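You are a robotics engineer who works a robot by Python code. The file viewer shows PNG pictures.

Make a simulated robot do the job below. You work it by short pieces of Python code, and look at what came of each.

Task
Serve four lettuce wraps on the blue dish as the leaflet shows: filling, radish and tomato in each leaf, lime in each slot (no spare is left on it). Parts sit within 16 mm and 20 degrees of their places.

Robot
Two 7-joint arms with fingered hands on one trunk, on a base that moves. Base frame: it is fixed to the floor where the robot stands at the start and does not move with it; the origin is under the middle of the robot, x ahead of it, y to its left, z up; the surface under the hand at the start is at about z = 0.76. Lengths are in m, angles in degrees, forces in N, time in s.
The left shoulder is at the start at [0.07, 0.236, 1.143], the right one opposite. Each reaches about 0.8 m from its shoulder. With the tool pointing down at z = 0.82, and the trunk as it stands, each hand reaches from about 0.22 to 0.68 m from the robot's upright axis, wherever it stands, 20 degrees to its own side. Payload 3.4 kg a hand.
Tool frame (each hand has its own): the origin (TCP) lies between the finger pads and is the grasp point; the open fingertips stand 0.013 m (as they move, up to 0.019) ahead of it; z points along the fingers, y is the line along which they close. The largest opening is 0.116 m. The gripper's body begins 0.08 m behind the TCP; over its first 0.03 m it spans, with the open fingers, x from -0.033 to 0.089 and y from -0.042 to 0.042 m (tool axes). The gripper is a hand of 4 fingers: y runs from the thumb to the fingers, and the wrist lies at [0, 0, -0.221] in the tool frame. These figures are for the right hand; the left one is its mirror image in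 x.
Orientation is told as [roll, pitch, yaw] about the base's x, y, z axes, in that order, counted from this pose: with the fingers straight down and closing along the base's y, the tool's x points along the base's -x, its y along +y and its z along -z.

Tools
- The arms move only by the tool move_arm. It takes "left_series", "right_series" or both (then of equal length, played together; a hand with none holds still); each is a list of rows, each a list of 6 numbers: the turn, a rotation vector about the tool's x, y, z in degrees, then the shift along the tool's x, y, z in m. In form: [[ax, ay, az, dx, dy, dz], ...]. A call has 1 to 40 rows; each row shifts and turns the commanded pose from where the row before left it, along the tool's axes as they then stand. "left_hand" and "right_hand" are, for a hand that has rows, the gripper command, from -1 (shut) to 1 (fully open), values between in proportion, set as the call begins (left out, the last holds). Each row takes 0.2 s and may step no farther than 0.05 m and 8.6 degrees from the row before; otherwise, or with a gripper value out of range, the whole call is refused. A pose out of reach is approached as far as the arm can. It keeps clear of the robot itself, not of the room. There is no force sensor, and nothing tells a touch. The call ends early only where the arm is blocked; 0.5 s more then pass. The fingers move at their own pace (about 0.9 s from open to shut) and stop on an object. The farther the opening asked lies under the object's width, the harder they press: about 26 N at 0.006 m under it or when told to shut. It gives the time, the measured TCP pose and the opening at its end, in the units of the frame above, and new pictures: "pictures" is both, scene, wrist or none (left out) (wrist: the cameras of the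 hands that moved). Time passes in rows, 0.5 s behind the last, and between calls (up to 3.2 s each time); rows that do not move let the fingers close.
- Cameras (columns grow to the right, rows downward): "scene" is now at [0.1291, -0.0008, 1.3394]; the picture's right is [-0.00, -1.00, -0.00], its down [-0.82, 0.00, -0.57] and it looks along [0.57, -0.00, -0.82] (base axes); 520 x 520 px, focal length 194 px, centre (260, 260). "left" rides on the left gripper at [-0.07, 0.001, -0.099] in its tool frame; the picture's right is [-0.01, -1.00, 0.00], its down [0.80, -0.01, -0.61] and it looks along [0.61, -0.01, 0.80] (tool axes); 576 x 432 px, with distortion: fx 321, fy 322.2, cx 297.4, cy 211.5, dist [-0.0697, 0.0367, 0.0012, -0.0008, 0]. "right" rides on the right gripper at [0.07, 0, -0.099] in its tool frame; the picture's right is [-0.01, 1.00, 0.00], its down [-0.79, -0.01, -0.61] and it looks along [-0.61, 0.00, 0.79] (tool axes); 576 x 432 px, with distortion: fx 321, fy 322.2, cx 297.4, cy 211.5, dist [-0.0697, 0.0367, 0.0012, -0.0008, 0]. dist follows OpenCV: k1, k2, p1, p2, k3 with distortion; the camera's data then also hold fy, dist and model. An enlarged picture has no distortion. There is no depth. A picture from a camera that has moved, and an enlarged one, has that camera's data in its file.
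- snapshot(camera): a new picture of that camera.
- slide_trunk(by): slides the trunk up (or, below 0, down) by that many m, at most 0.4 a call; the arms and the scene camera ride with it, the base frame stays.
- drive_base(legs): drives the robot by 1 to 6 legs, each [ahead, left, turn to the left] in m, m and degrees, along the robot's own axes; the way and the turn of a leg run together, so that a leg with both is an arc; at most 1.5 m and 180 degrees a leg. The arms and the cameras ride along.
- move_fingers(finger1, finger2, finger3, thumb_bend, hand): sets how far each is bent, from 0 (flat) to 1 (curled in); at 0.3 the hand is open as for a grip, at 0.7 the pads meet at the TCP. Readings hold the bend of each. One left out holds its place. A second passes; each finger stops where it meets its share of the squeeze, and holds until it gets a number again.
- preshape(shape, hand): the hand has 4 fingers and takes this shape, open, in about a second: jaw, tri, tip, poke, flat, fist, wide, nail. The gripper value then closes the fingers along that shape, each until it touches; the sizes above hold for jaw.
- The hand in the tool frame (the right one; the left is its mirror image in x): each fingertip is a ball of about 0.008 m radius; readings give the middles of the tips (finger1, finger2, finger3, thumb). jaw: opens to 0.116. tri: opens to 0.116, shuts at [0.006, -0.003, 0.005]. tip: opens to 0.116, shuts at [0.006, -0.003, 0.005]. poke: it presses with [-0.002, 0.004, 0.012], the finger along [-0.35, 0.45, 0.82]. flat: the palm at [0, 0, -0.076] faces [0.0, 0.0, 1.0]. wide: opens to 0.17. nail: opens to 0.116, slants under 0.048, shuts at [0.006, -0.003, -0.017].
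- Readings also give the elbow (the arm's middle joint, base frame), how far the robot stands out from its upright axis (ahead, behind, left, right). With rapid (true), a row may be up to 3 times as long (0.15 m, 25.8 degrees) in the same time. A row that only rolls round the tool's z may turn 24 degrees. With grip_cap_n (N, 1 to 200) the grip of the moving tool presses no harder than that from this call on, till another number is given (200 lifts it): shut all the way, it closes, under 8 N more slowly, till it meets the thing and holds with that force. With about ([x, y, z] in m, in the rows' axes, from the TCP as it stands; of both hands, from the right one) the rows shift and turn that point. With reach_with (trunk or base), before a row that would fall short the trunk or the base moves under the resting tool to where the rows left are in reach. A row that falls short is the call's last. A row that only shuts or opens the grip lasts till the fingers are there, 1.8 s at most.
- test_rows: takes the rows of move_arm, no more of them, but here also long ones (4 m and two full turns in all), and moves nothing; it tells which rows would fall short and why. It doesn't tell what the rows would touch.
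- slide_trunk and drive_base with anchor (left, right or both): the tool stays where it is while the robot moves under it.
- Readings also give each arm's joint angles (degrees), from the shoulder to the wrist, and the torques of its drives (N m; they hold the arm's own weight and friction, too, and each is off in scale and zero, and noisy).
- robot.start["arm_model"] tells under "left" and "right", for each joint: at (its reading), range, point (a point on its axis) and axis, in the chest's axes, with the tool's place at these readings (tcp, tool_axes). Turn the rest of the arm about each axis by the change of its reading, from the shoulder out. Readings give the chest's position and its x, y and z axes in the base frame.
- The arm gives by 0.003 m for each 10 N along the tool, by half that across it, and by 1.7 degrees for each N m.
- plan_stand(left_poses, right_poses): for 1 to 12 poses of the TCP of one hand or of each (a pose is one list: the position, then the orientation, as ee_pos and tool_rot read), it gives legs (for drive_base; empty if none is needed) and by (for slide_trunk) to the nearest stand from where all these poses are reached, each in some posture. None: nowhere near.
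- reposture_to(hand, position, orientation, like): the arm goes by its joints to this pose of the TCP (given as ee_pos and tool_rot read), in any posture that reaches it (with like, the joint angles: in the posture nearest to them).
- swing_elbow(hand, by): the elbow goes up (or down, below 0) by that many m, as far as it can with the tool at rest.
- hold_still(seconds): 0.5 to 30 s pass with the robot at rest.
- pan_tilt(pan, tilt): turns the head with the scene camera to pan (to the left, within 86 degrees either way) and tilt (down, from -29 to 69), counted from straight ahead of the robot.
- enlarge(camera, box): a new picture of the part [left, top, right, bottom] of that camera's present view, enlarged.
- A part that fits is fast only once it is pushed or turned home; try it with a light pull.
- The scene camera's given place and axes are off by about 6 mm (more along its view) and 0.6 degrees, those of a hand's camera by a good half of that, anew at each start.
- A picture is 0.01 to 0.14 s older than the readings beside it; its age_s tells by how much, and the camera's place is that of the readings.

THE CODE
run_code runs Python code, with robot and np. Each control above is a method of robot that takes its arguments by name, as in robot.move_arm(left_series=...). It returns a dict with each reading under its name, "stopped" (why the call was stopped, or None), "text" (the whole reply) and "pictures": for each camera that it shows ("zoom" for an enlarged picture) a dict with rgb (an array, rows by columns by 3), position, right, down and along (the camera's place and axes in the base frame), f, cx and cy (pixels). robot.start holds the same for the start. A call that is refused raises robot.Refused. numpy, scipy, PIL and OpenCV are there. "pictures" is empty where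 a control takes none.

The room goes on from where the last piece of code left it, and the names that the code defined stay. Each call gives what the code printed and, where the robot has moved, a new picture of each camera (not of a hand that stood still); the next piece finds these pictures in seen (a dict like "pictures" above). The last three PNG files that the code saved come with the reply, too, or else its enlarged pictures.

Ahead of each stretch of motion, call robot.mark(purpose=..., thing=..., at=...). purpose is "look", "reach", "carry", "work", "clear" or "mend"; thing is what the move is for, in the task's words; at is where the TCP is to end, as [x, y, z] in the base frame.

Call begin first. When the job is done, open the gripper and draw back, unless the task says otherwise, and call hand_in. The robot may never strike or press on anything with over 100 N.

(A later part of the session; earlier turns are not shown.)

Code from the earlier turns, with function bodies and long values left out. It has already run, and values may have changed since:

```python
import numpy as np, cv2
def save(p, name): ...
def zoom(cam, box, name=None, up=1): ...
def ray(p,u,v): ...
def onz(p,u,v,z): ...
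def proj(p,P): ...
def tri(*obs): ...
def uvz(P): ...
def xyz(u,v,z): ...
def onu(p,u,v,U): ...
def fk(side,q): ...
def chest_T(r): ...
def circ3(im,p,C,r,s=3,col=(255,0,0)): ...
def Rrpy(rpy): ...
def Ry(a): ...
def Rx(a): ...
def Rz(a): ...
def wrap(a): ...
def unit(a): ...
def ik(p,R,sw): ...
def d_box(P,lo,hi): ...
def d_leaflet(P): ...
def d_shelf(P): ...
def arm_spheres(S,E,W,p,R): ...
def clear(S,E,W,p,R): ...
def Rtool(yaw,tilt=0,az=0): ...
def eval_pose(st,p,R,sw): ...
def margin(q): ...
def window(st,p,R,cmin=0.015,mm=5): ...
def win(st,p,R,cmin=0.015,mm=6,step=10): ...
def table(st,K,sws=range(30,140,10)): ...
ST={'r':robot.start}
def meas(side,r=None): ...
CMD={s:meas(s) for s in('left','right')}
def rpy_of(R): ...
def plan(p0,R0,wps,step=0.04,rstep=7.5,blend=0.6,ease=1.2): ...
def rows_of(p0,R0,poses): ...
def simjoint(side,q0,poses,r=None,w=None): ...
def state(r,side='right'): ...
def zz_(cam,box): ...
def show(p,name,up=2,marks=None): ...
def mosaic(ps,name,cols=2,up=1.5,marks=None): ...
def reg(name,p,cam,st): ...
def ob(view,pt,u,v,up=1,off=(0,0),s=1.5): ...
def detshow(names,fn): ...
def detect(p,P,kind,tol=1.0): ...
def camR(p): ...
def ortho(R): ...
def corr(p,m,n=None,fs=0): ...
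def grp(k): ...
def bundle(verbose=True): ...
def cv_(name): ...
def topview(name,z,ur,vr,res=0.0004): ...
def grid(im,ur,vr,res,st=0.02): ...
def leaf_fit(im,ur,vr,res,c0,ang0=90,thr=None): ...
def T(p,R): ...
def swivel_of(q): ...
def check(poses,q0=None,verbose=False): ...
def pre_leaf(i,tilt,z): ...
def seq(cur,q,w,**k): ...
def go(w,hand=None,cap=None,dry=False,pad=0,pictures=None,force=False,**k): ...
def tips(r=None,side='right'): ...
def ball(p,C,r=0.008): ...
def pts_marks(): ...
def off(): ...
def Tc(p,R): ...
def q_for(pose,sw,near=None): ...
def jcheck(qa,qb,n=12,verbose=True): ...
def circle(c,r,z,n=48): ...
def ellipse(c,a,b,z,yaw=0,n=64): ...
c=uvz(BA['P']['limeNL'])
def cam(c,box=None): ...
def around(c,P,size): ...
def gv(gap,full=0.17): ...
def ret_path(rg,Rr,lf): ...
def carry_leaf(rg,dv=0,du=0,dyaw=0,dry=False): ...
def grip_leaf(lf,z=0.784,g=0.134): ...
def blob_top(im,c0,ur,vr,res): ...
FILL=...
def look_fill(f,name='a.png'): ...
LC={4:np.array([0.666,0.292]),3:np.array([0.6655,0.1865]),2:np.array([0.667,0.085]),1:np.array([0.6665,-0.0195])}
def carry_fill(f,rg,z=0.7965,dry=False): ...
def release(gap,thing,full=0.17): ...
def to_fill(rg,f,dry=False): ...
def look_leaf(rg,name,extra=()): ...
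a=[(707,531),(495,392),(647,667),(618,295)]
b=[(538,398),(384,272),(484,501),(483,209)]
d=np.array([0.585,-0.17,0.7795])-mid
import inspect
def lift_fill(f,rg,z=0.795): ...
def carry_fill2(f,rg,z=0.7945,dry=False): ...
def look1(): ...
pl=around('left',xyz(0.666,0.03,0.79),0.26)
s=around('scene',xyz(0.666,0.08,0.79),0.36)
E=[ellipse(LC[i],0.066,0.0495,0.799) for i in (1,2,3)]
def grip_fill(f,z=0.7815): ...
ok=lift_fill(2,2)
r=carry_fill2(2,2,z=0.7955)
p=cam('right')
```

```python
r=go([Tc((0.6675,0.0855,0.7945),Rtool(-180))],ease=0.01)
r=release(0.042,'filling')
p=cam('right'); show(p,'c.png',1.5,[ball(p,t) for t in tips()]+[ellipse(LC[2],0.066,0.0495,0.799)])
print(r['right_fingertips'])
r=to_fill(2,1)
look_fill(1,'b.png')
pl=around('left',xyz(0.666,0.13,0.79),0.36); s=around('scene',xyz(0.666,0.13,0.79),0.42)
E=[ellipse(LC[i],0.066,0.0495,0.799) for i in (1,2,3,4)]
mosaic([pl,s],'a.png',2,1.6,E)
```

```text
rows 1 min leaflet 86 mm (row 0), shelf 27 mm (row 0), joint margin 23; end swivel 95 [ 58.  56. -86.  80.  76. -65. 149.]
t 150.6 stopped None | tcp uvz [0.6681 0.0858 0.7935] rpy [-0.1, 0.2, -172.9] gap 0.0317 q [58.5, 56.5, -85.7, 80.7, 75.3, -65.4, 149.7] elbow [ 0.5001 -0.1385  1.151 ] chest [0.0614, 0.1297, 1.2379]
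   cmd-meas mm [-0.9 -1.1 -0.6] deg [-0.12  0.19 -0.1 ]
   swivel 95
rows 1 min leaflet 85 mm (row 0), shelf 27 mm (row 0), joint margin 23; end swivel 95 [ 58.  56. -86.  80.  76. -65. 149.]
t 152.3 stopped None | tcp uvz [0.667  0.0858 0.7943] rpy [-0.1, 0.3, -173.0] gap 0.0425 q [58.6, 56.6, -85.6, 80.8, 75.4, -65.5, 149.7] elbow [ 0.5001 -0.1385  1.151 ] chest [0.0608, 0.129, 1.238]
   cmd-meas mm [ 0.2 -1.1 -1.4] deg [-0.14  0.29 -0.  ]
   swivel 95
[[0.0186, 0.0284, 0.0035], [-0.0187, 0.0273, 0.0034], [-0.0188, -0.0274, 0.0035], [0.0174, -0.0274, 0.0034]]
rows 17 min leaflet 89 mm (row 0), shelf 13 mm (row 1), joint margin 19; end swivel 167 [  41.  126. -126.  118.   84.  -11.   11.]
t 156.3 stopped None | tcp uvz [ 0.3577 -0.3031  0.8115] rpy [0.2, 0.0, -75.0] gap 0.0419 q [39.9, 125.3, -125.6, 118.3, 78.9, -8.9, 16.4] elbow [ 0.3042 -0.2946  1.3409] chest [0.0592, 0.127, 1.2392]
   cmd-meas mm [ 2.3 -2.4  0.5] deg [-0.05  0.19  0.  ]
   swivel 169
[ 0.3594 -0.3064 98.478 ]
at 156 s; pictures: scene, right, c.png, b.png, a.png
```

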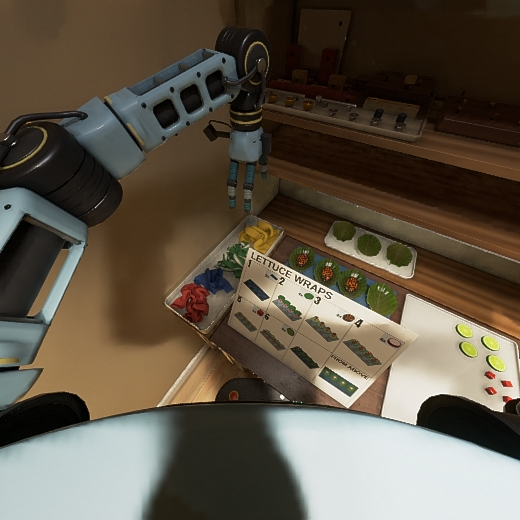

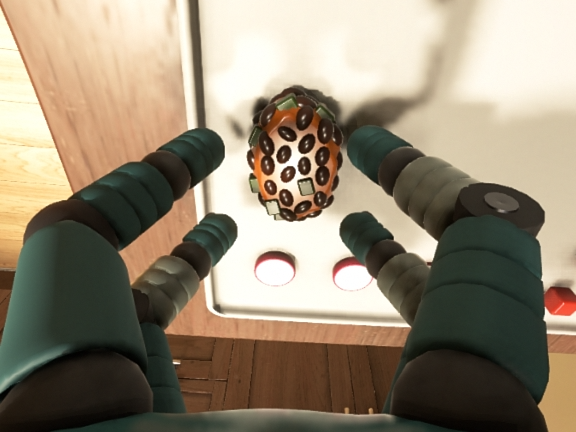

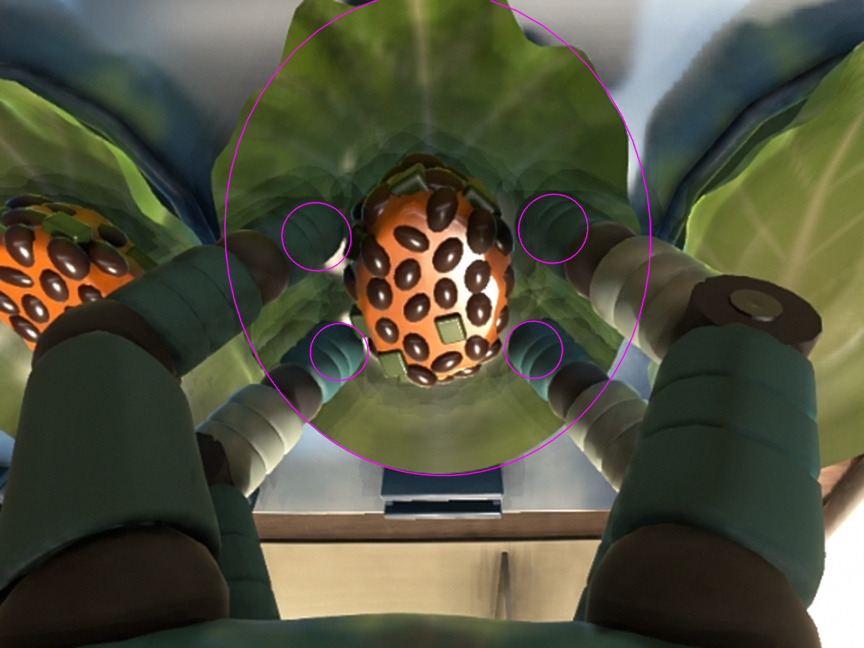

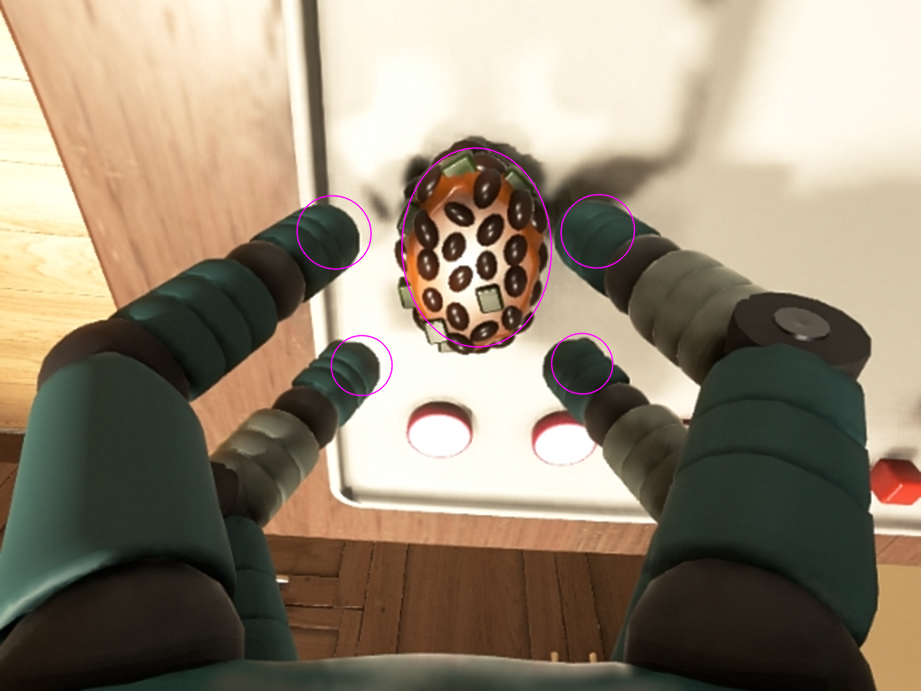

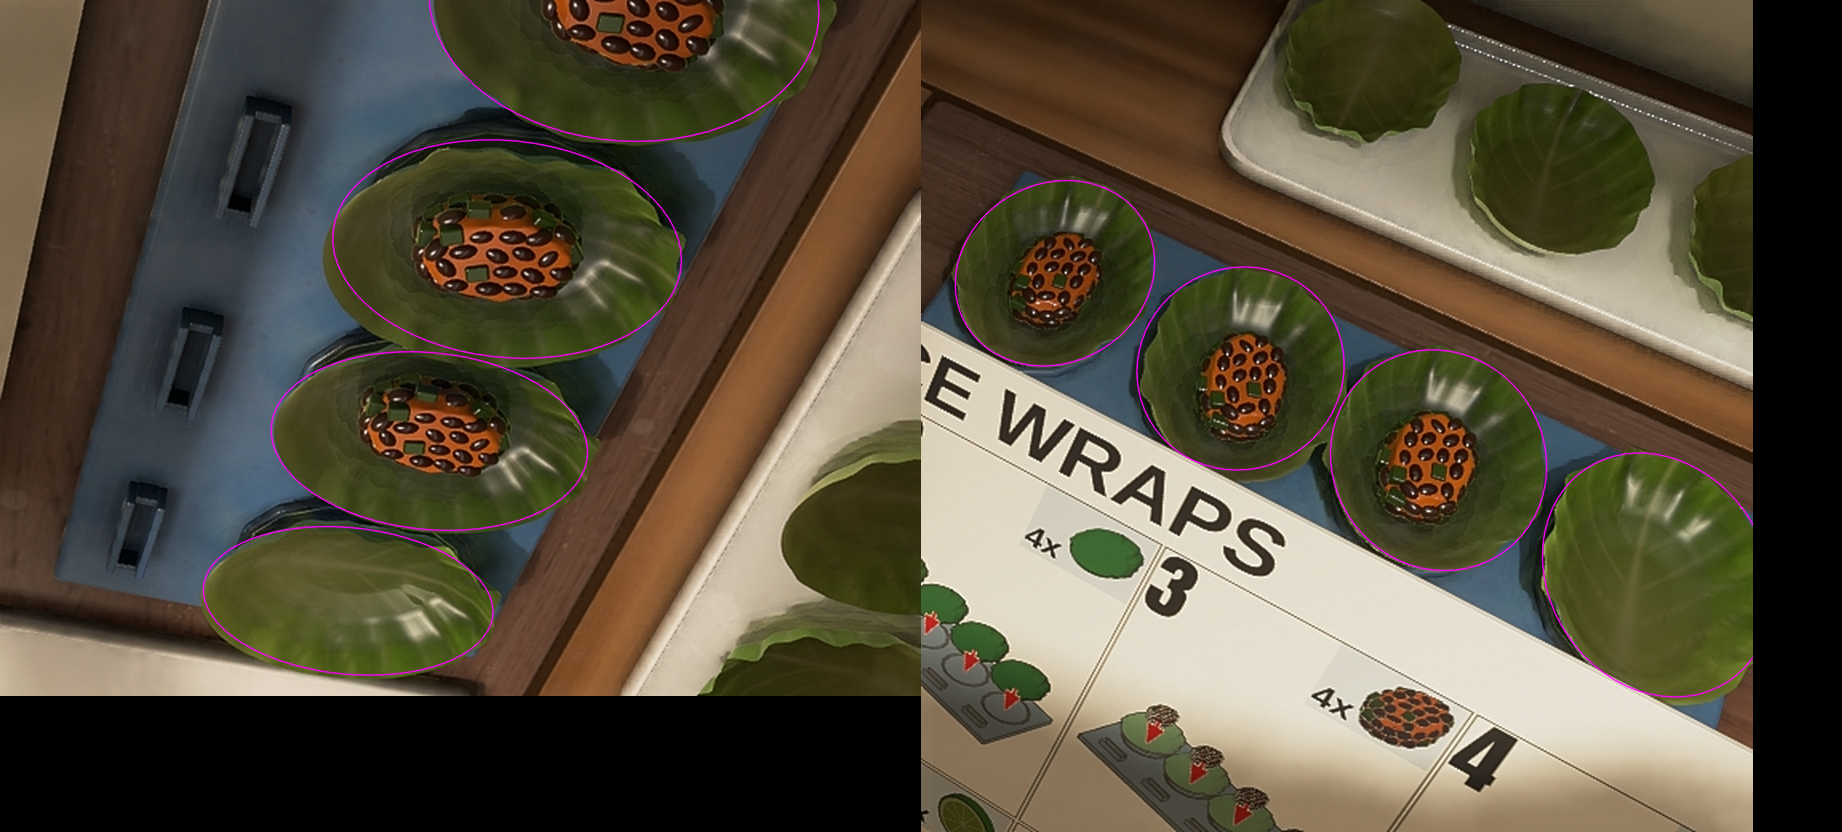

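```python
FILL[1]=(0.3590,-0.3050,98)
r=grip_fill(1,0.7815)
ok=lift_fill(1,1); print(ok)
p=cam('right'); show(p,'b.png',1.5,[ball(p,t) for t in tips()])
if ok and 0.028<ST['r']['right_finger_gap']<0.036:
    r=carry_fill2(1,1,z=0.7945)
    print(r['right_fingertips'],[uvz(t) for t in tips()])
    look_leaf(1,'a.png');
    p=cam('right'); show(p,'c.png',1.5,[ball(p,t) for t in tips()]+[ellipse(LC[1],0.066,0.0495,0.799)])
```

```text
rows 4 min leaflet 183 mm (row 1), shelf 300 mm (row 0), joint margin 16; end swivel 169 [  46.  119. -131.  112.   74.   -9.   22.]
t 157.6 stopped None | tcp uvz [ 0.3591 -0.3069  0.7818] rpy [0.2, 0.0, -75.1] gap 0.0474 q [48.2, 120.3, -133.0, 112.8, 71.1, -9.0, 23.8] elbow [ 0.3076 -0.3037  1.3036] chest [0.0593, 0.1269, 1.2392]
   cmd-meas mm [ 2.2 -0.5  0.2] deg [-0.05  0.19  0.1 ]
   swivel 168
rows 4 min leaflet 183 mm (row 0), shelf 303 mm (row 2), joint margin 16; end swivel 169 [  46.  119. -131.  113.   73.   -9.   23.]
t 159.3 stopped None | tcp uvz [ 0.3592 -0.3072  0.7816] rpy [0.2, -0.1, -75.1] gap 0.0321 q [48.3, 120.3, -133.0, 112.7, 71.0, -9.1, 23.9] elbow [ 0.3076 -0.3037  1.3036] chest [0.0594, 0.1269, 1.2392]
   cmd-meas mm [ 2.  -0.3  0.4] deg [0.05 0.22 0.1 ]
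   swivel 168
[[0.0191, 0.0227, 0.0038], [-0.019, 0.0238, 0.0048], [-0.019, -0.022, 0.0042], [0.0189, -0.0224, 0.0039]] [np.float64(0.7778459308332455), np.float64(0.7769162751701144), np.float64(0.777356399009544), np.float64(0.7775888525214111)]
rows 3 min leaflet 183 mm (row 0), shelf 299 mm (row 2), joint margin 17; end swivel 170 [  39.  123. -125.  116.   82.   -8.   15.]
t 160.7 stopped None | tcp uvz [ 0.3602 -0.3084  0.8066] rpy [0.1, -0.1, -75.1] gap 0.0321 q [39.1, 122.6, -125.7, 116.2, 79.6, -7.4, 17.1] elbow [ 0.3142 -0.2951  1.3306] chest [0.0596, 0.1263, 1.2416]
   cmd-meas mm [ 1.1  1.  -1.2] deg [0.07 0.12 0.1 ]
   swivel 170
[[ 0.0191  0.0227  0.0038]
 [-0.019   0.0238  0.0048]
 [-0.019  -0.022   0.0042]
 [ 0.0189 -0.0224  0.0039]]
True
rows 18 min leaflet 120 mm (row 17), shelf 16 mm (row 14), joint margin 23; end swivel 105 [ 56.  71. -89.  85.  81. -59. 140.]
t 164.8 stopped None | tcp uvz [ 0.6632 -0.0186  0.7925] rpy [-0.3, 0.0, -173.3] gap 0.0321 q [55.2, 71.8, -87.3, 86.8, 79.9, -58.8, 140.8] elbow [ 0.4724 -0.1999  1.1767] chest [0.0616, 0.1281, 1.2402]
   cmd-meas mm [ 0.8 -1.4  2. ] deg [-0.3  -0.04  0.3 ]
   swivel 105
[[0.0191, 0.0227, 0.0038], [-0.019, 0.0238, 0.0048], [-0.0185, -0.0219, 0.0031], [0.0189, -0.0224, 0.0039]] [array([ 0.6822, -0.0413,  0.7886]), array([ 0.6441, -0.0422,  0.7876]), array([0.6448, 0.0035, 0.7895]), array([0.6822, 0.0038, 0.7887])]
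at 165 s; pictures: scene, right, b.png, a.png, c.png
```

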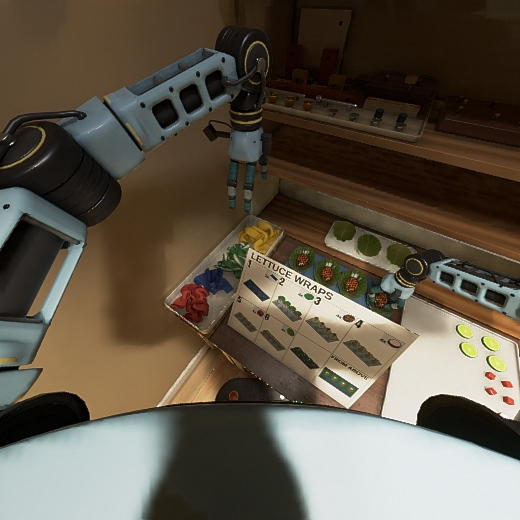

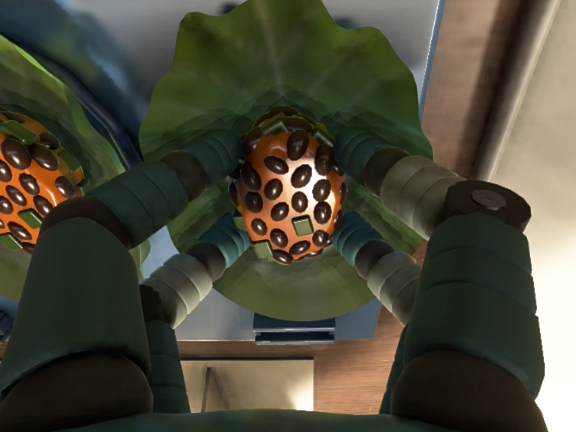

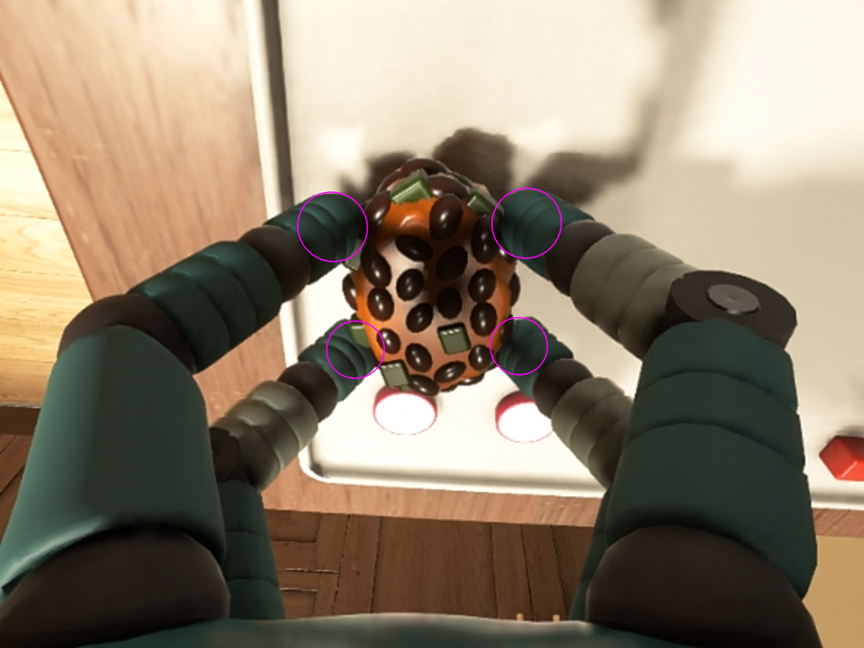

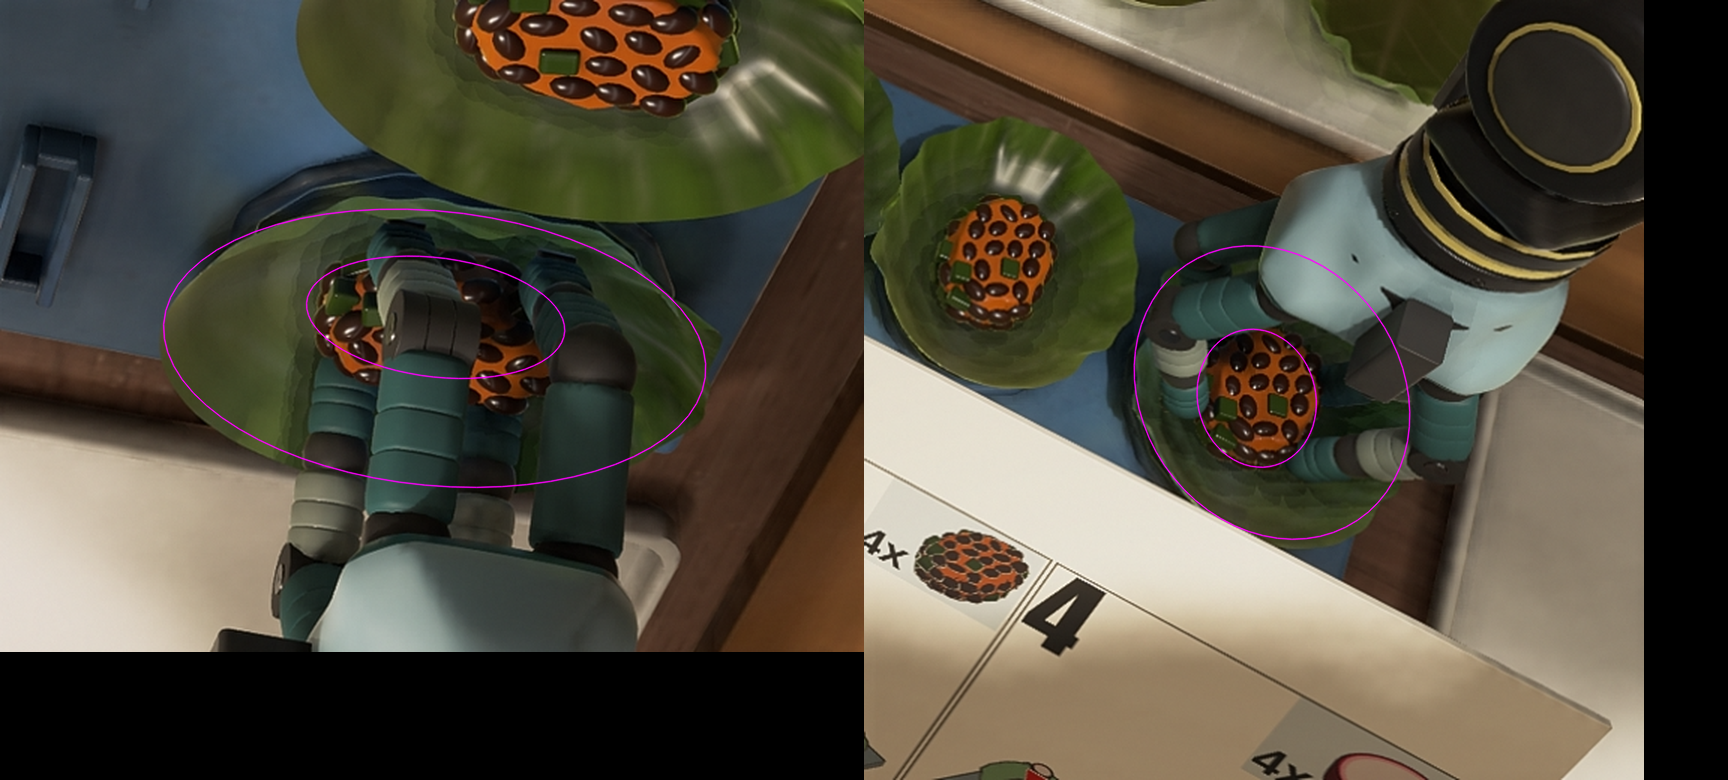

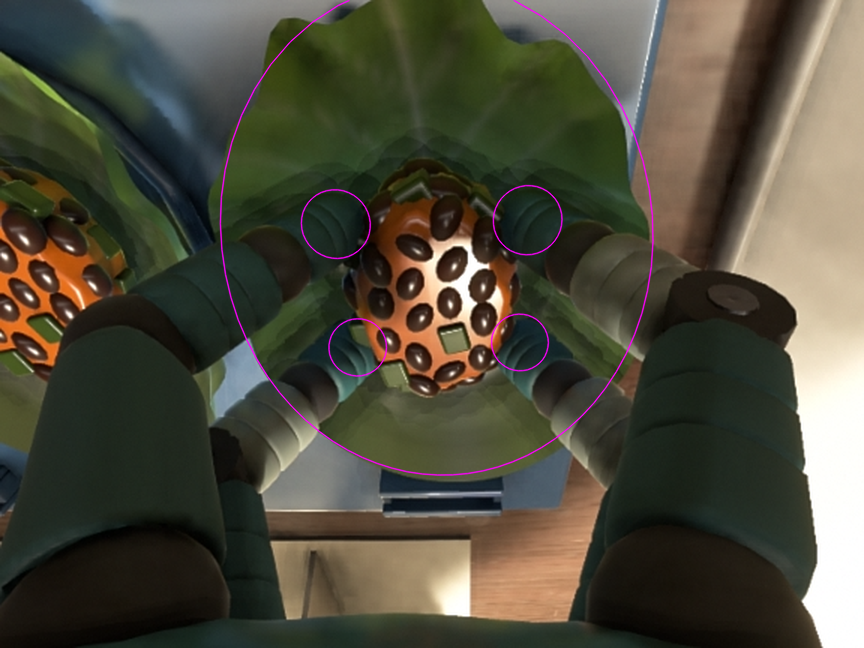

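```python
r=release(0.040,'filling')
p=cam('right'); show(p,'c.png',1.5,[ball(p,t) for t in tips()]+[ellipse(LC[1],0.066,0.0495,0.799)])
RAD=[(0.5065,-0.3848),(0.4564,-0.3856),(0.4062,-0.3865),(0.3563,-0.3873)]
p0=uvz(CMD['right'][0]); R1=Rtool(-180)
w=[(*T((p0[0]-0.002,p0[1],0.817),R1),0.02),T((0.635,-0.06,0.832),Rtool(-179)),T((0.53,-0.32,0.83),Rtool(-178)),(*T((RAD[0][0]-0.006,RAD[0][1]-0.003,0.812),R1),0.03)]
robot.mark(purpose='reach',thing='radish slice',at=list(xyz(*RAD[0],0.775)))
r=go(w,blend=0.45,dry=True)
```

```text
rows 1 min leaflet 121 mm (row 0), shelf 28 mm (row 0), joint margin 32; end swivel 105 [ 55.  71. -87.  86.  80. -59. 140.]
t 166.3 stopped None | tcp uvz [ 0.6639 -0.0178  0.7953] rpy [-0.3, 0.0, -173.3] gap 0.0394 q [55.2, 71.9, -87.3, 87.0, 79.9, -58.8, 140.9] elbow [ 0.4724 -0.1999  1.1767] chest [0.0613, 0.1278, 1.2396]
   cmd-meas mm [ 0.1 -2.2 -0.8] deg [-0.3  -0.04  0.3 ]
   swivel 105
rows 14 min leaflet 122 mm (row 0), shelf 15 mm (row 1), joint margin 25; end swivel 146 [  60.  115. -122.   84.  121.  -36.   72.]
NOT MOVED: every row is in reach
at 166 s; pictures: scene, right, c.png
```

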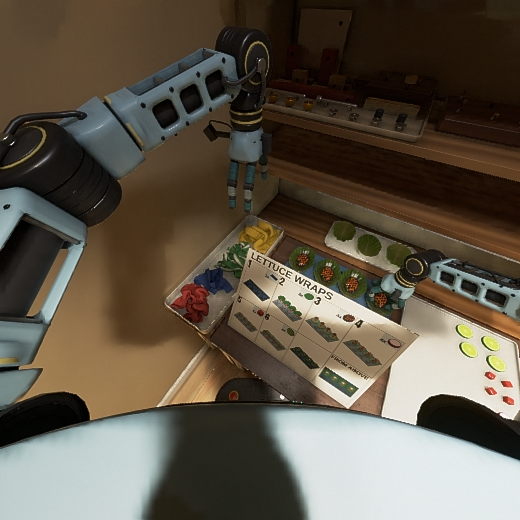

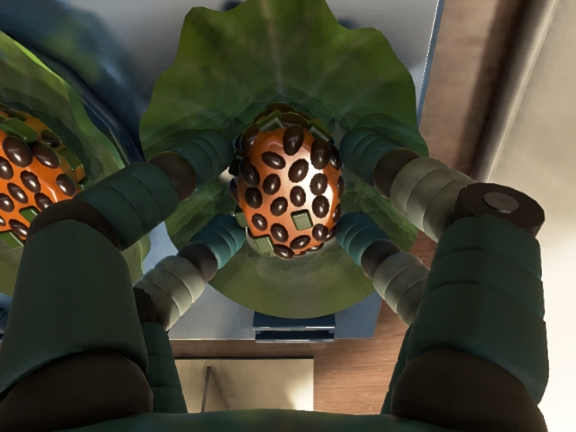

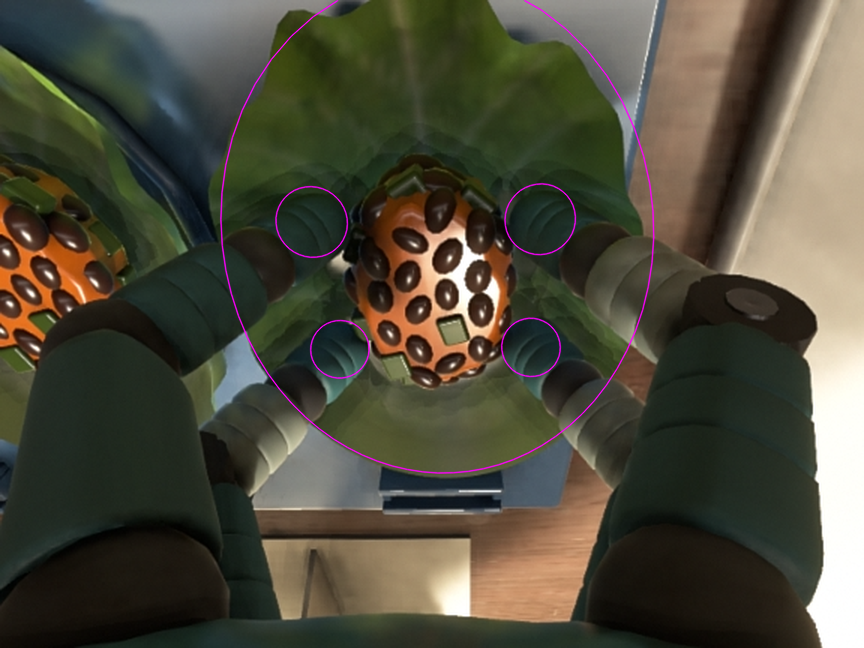

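```python
r=go(w,blend=0.45)
r=robot.preshape(shape='nail',hand='right'); state(r)
print(r['right_fingertips'],[uvz(t) for t in tips()]); print(r['text'][:1500])
p=cam('right'); show(p,'c.png',2,[ball(p,t) for t in tips()]+[ellipse(RAD[0],0.0125,0.0125,0.7763)])
pl=around('left',xyz(0.666,0.13,0.79),0.42); s=around('scene',xyz(0.666,0.13,0.79),0.46)
E=[ellipse(LC[i],0.066,0.0495,0.799) for i in (1,2,3,4)]
mosaic([pl,s],'a.png',2,1.6,E)
```

```text
rows 14 min leaflet 122 mm (row 0), shelf 15 mm (row 1), joint margin 25; end swivel 146 [  60.  115. -122.   84.  121.  -36.   72.]
t 169.8 stopped None | tcp uvz [ 0.4991 -0.3869  0.8125] rpy [0.0, -0.2, -173.0] gap 0.0405 q [59.4, 114.3, -121.9, 83.9, 121.4, -34.7, 72.0] elbow [ 0.3283 -0.3021  1.2778] chest [0.0605, 0.1284, 1.2439]
   cmd-meas mm [ 1.4 -0.9 -0.5] deg [ 0.02 -0.2   0.  ]
   swivel 147
t 170.7 stopped None | tcp uvz [ 0.4991 -0.3871  0.8124] rpy [0.1, -0.2, -173.0] gap 0.1157 q [59.3, 114.2, -121.8, 84.0, 121.2, -34.7, 72.2] elbow [ 0.3283 -0.3021  1.2778] chest [0.0605, 0.1284, 1.2439]
   cmd-meas mm [ 1.4 -0.7 -0.4] deg [ 0.12 -0.19 -0.  ]
[[0.0185, 0.0643, 0.0049], [-0.0197, 0.0653, 0.0053], [-0.0192, -0.0648, 0.0054], [0.0178, -0.065, 0.0055]] [array([ 0.5176, -0.4514,  0.8075]), array([ 0.4794, -0.4524,  0.8073]), array([ 0.4799, -0.3223,  0.807 ]), array([ 0.5169, -0.3221,  0.8067])]
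time_s: 170.7
left_ee_pos: [0.4663, 0.4957, 1.1474]
left_tool_rot: [0.0, -0.2, 112.8]
left_finger_gap: 0.1162
left_shape: jaw
left_bend: [0.3, 0.3, 0.3, 0.3]
left_fingertips: [[-0.0193, 0.0655, 0.0046], [0.0187, 0.0662, 0.0049], [0.0188, -0.0663, 0.0045], [-0.0181, -0.0663, 0.0049]]
left_joint angles: [101.6, 5.4, -83.6, 55.1, -84.8, 102.6, 33.9]
left_joint torques: [12.86, 1.07, 5.67, -0.32, 0.17, -0.09, 0.01]
left_elbow: [0.1695, 0.5272, 1.3017]
right_ee_pos: [0.5426, -0.3234, 0.8124]
right_tool_rot: [0.1, -0.2, -173.0]
right_finger_gap: 0.1157
right_shape: nail
right_bend: [0.31, 0.31, 0.31, 0.3]
right_fingertips: [[0.0185, 0.0643, 0.0049], [-0.0197, 0.0653, 0.0053], [-0.0192, -0.0648, 0.0054], [0.0178, -0.065, 0.0055]]
right_joint angles: [59.3, 114.2, -121.8, 84.0, 121.2, -34.7, 72.2]
right_joint torques: [-0.95, 6.65, 2.7, -1.72, 0.06, 0.01, -0.09]
right_elbow: [0.3627, -0.2598, 1.2778]
trunk travel left (down, up): [-0.747, 0.193]
robot x, y, heading: [0.0562, 0.1268, 40.0]
stands out: [0.63, 0.263, 0.3, 0.734]
chest position: [0.0605, 0.1284, 1.2439]
chest axes: [[0.7662, 0.6426, -0.0017], [-0.6426, 0.7662, 0.002], [0.0026, -0.0004, 1.0]]
head pan, tilt: [-0.3, 54.9]
at 171 s; pictures: scene, right, c.png, a.png
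```

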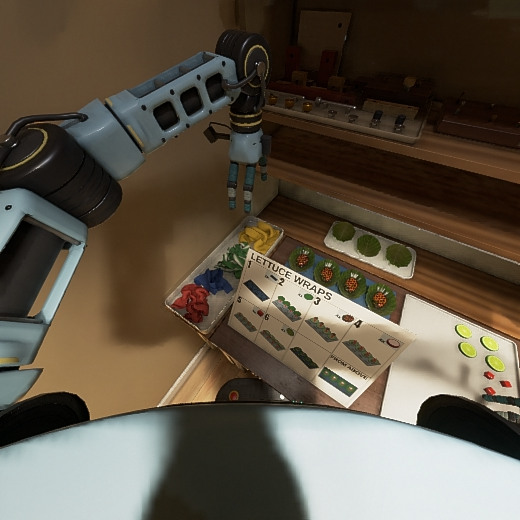

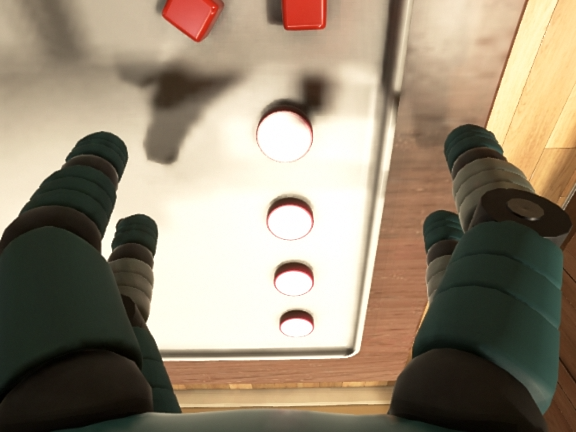

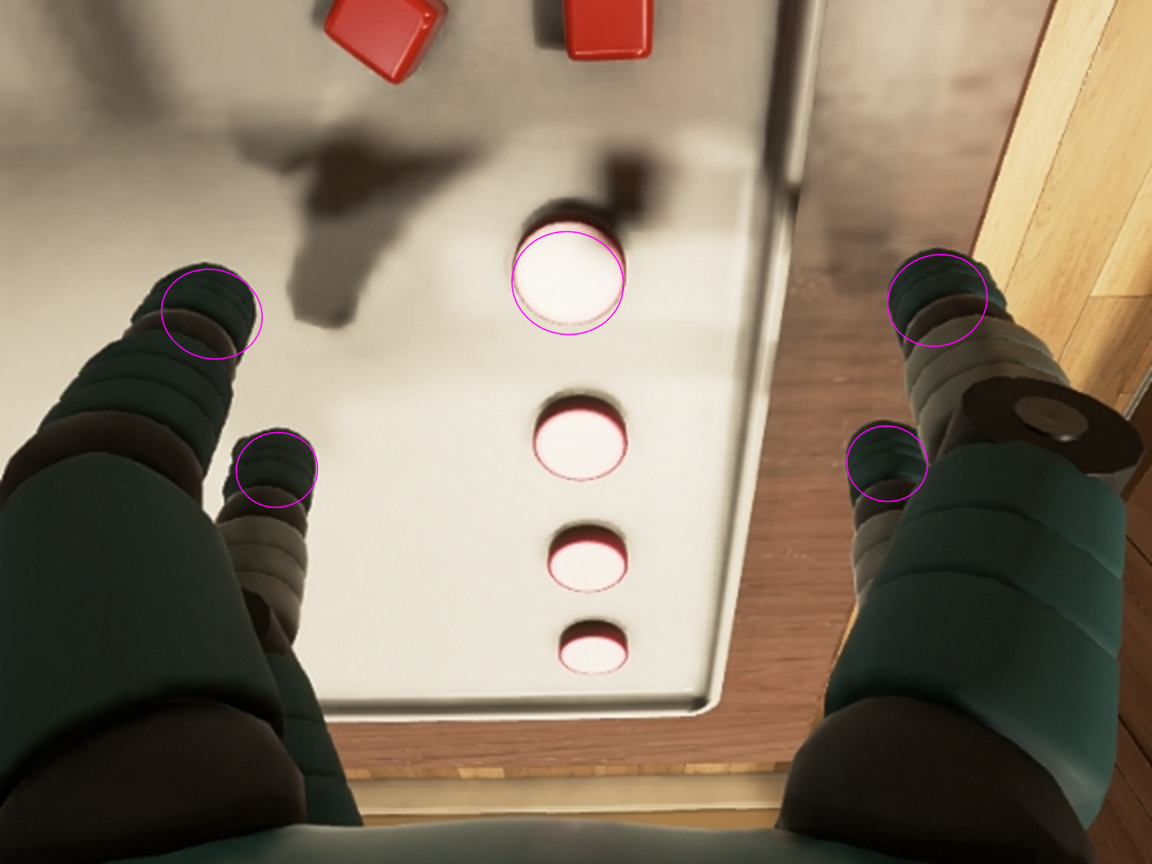

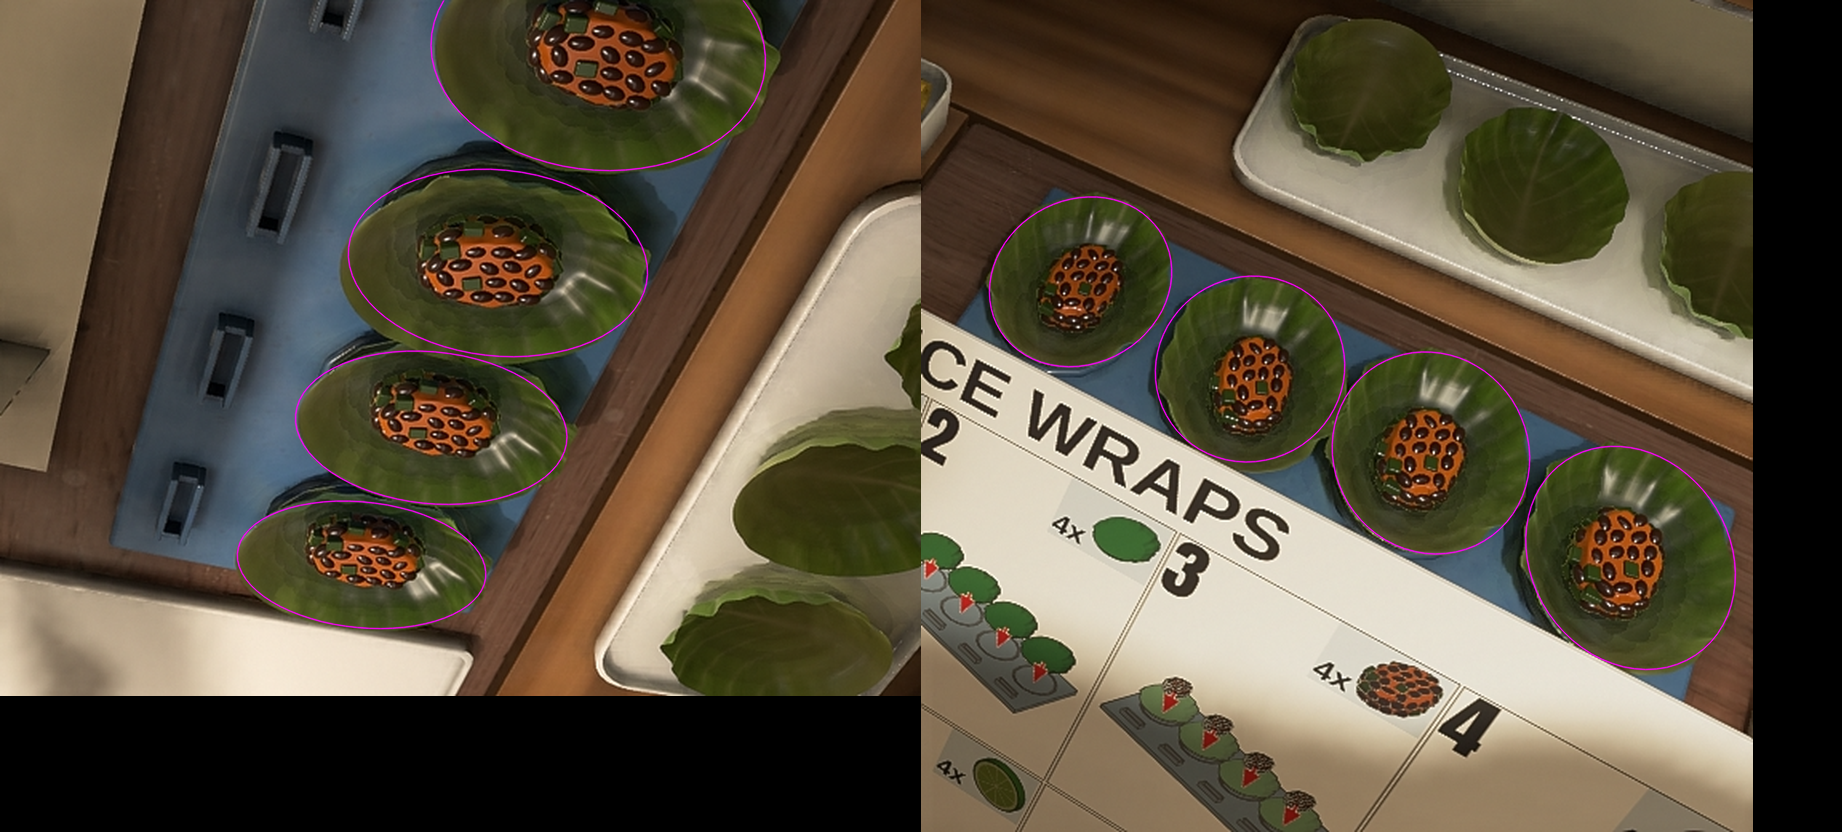

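```python
r=go([Tc((RAD[0][0]-0.005,RAD[0][1]-0.003,0.802),R1)],hand=gv(0.036,0.116),cap=200,pad=2)
print(r['right_fingertips'],r['right_bend'],[uvz(t) for t in tips()])
p=cam('right'); show(p,'c.png',2,[ball(p,t) for t in tips()]+[ellipse(RAD[0],0.0125,0.0125,0.7763)])
pl=around('left',meas('right')[0],0.2); s=around('scene',meas('right')[0],0.2)
mosaic([pl,s],'a.png',2,1.6)
```

```text
rows 4 min leaflet 242 mm (row 2), shelf 161 mm (row 0), joint margin 22; end swivel 148 [  62.  112. -125.   81.  124.  -34.   70.]
t 172.1 stopped None | tcp uvz [ 0.5013 -0.3879  0.8014] rpy [0.2, -0.2, -173.1] gap 0.0395 q [60.9, 112.2, -124.6, 81.8, 123.0, -33.7, 70.9] elbow [ 0.3354 -0.3017  1.2705] chest [0.0606, 0.1284, 1.2439]
   cmd-meas mm [ 1.6 -0.6  0.2] deg [ 0.22 -0.17  0.1 ]
   swivel 148
[[0.019, 0.0258, -0.016], [-0.018, 0.0257, -0.0156], [-0.0185, -0.0258, -0.0159], [0.0191, -0.0259, -0.0158]] [0.6, 0.6, 0.6, 0.48] [array([ 0.5203, -0.4137,  0.8174]), array([ 0.4833, -0.4135,  0.8172]), array([ 0.4829, -0.362 ,  0.8173]), array([ 0.5205, -0.362 ,  0.817 ])]
at 172 s; pictures: scene, right, c.png, a.png
```

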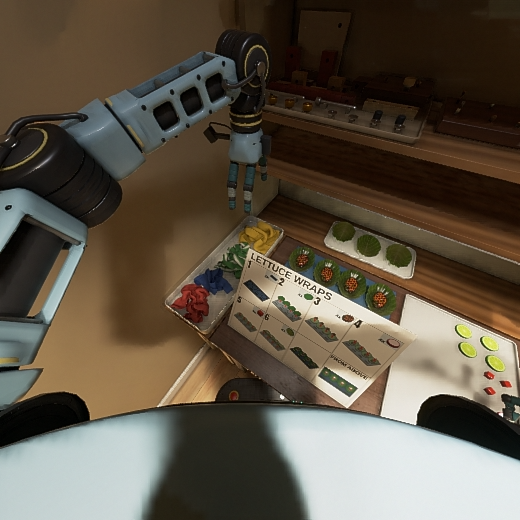

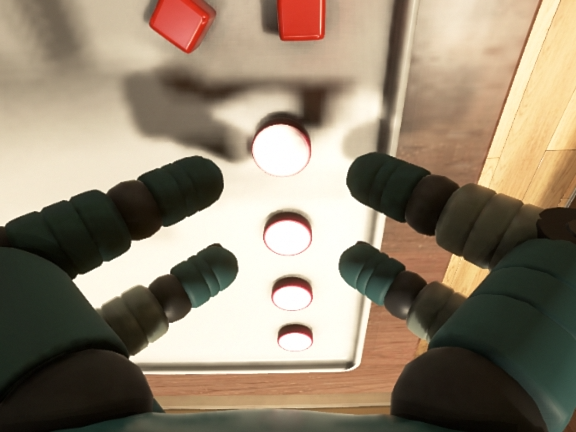

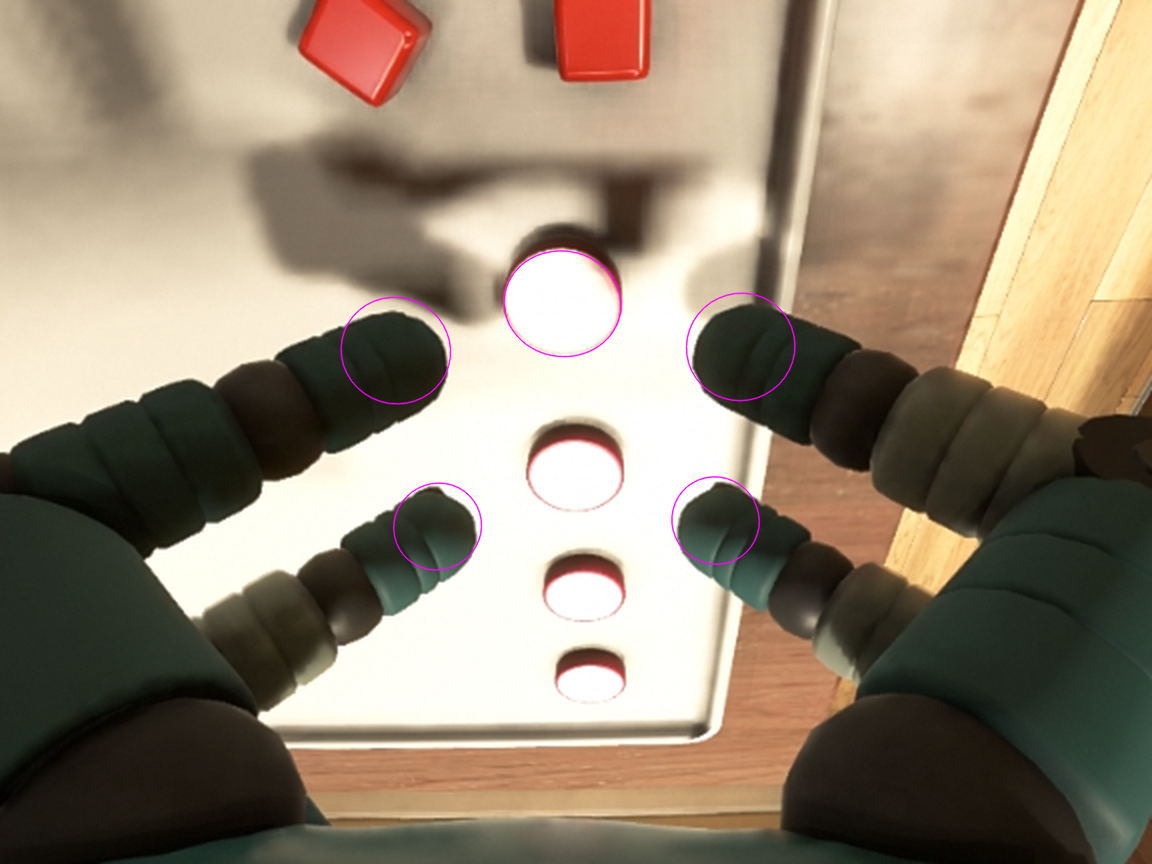

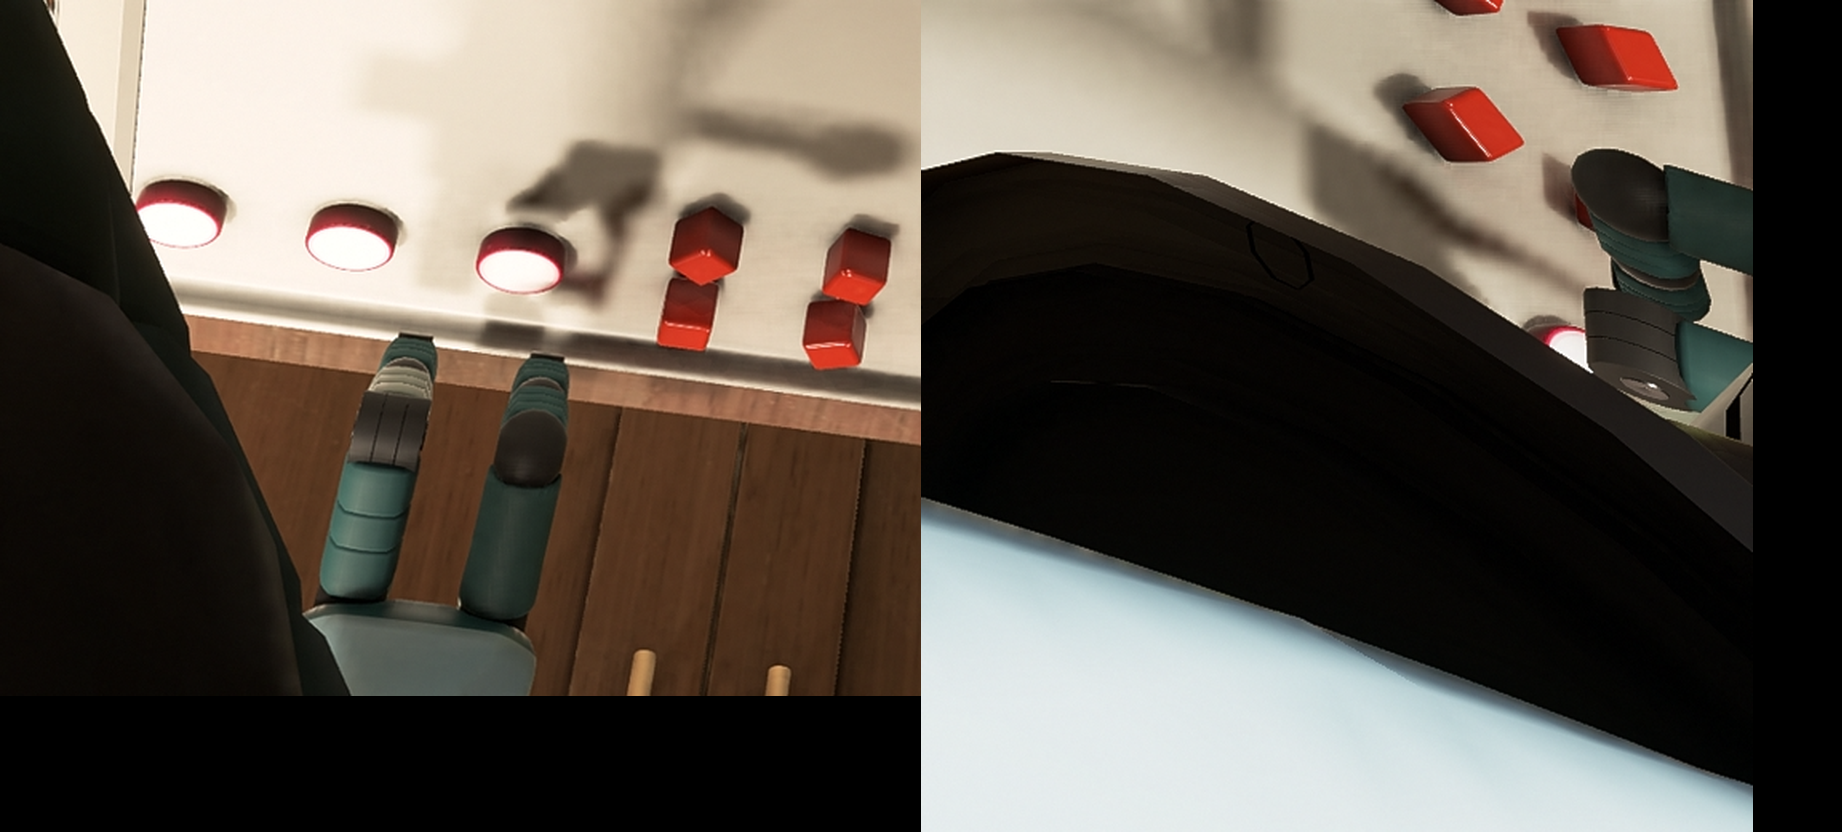

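```python
p=cam('right'); P0,R0=meas('right')
def onx(p,px,x):
    d=ray(p,px); d=np.array(d).reshape(-1)[-3:]
    o=R0.T@(p['position']-P0); dd=R0.T@d; t=(x-o[0])/dd[0]; return o+t*dd
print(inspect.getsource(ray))
for nm,px in [('tipL',(395,360)),('dipL',(268,418)),('pipL',(-10,500)),('tipR',(742,355)),('dipR',(868,410)),('pipR',(1130,455)),('innerL',(447,362)),('innerR',(694,360))]:
    print(nm,np.round(onx(p,np.array(px)/2,0.019),4))
a=around('left',tips()[3],0.05); b=around('left',tips()[2],0.05); c=cam('right',[130,120,260,218]); d=cam('right',[160,220,256,292])
mosaic([a,b,c,d],'a.png',2,1.5)
```

```text
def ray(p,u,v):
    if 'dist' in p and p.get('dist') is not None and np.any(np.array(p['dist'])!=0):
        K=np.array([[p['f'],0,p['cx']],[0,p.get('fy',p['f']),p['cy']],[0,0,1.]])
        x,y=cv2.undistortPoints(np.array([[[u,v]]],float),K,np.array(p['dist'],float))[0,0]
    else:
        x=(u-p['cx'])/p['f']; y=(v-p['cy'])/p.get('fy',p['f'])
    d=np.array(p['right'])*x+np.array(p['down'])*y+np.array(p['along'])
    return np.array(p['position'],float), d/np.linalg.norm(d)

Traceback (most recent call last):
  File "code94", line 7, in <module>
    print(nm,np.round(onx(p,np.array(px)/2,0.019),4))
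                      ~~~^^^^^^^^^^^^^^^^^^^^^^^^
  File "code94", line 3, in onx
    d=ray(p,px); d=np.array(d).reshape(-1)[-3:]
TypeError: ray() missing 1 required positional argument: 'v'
at 172 s; pictures: none, as the robot has not moved
```

```python
def onx(p,px,x):
    o,d=ray(p,*px); P0,R0=meas('right')
    o=R0.T@(o-P0); dd=R0.T@d; t=(x-o[0])/dd[0]; return o+t*dd
for nm,px in [('tipL',(395,360)),('dipL',(268,418)),('pipL',(-10,500)),('tipR',(742,355)),('dipR',(868,410)),('pipR',(1130,455)),('innerL',(447,362)),('innerR',(694,360))]:
    print(nm,np.round(onx(p,np.array(px)/2,0.019),4))
a=around('left',tips()[3],0.05); b=around('left',tips()[2],0.05); c=cam('right',[130,120,260,218]); d=cam('right',[160,220,256,292])
for q in (a,b,c,d): q['rgb']=(255*(q['rgb']/255.)**0.55).astype(np.uint8)
mosaic([a,b,c,d],'a.png',2,1.5)
```

```text
tipL [ 0.019  -0.0255 -0.0184]
dipL [ 0.019  -0.039  -0.0324]
pipL [ 0.019  -0.0656 -0.0474]
tipR [ 0.019   0.0258 -0.0183]
dipR [ 0.019   0.0398 -0.0323]
pipR [ 0.019   0.0685 -0.0419]
innerL [ 0.019  -0.0176 -0.0192]
innerR [ 0.019   0.0185 -0.0196]
at 172 s; pictures: a.png
```

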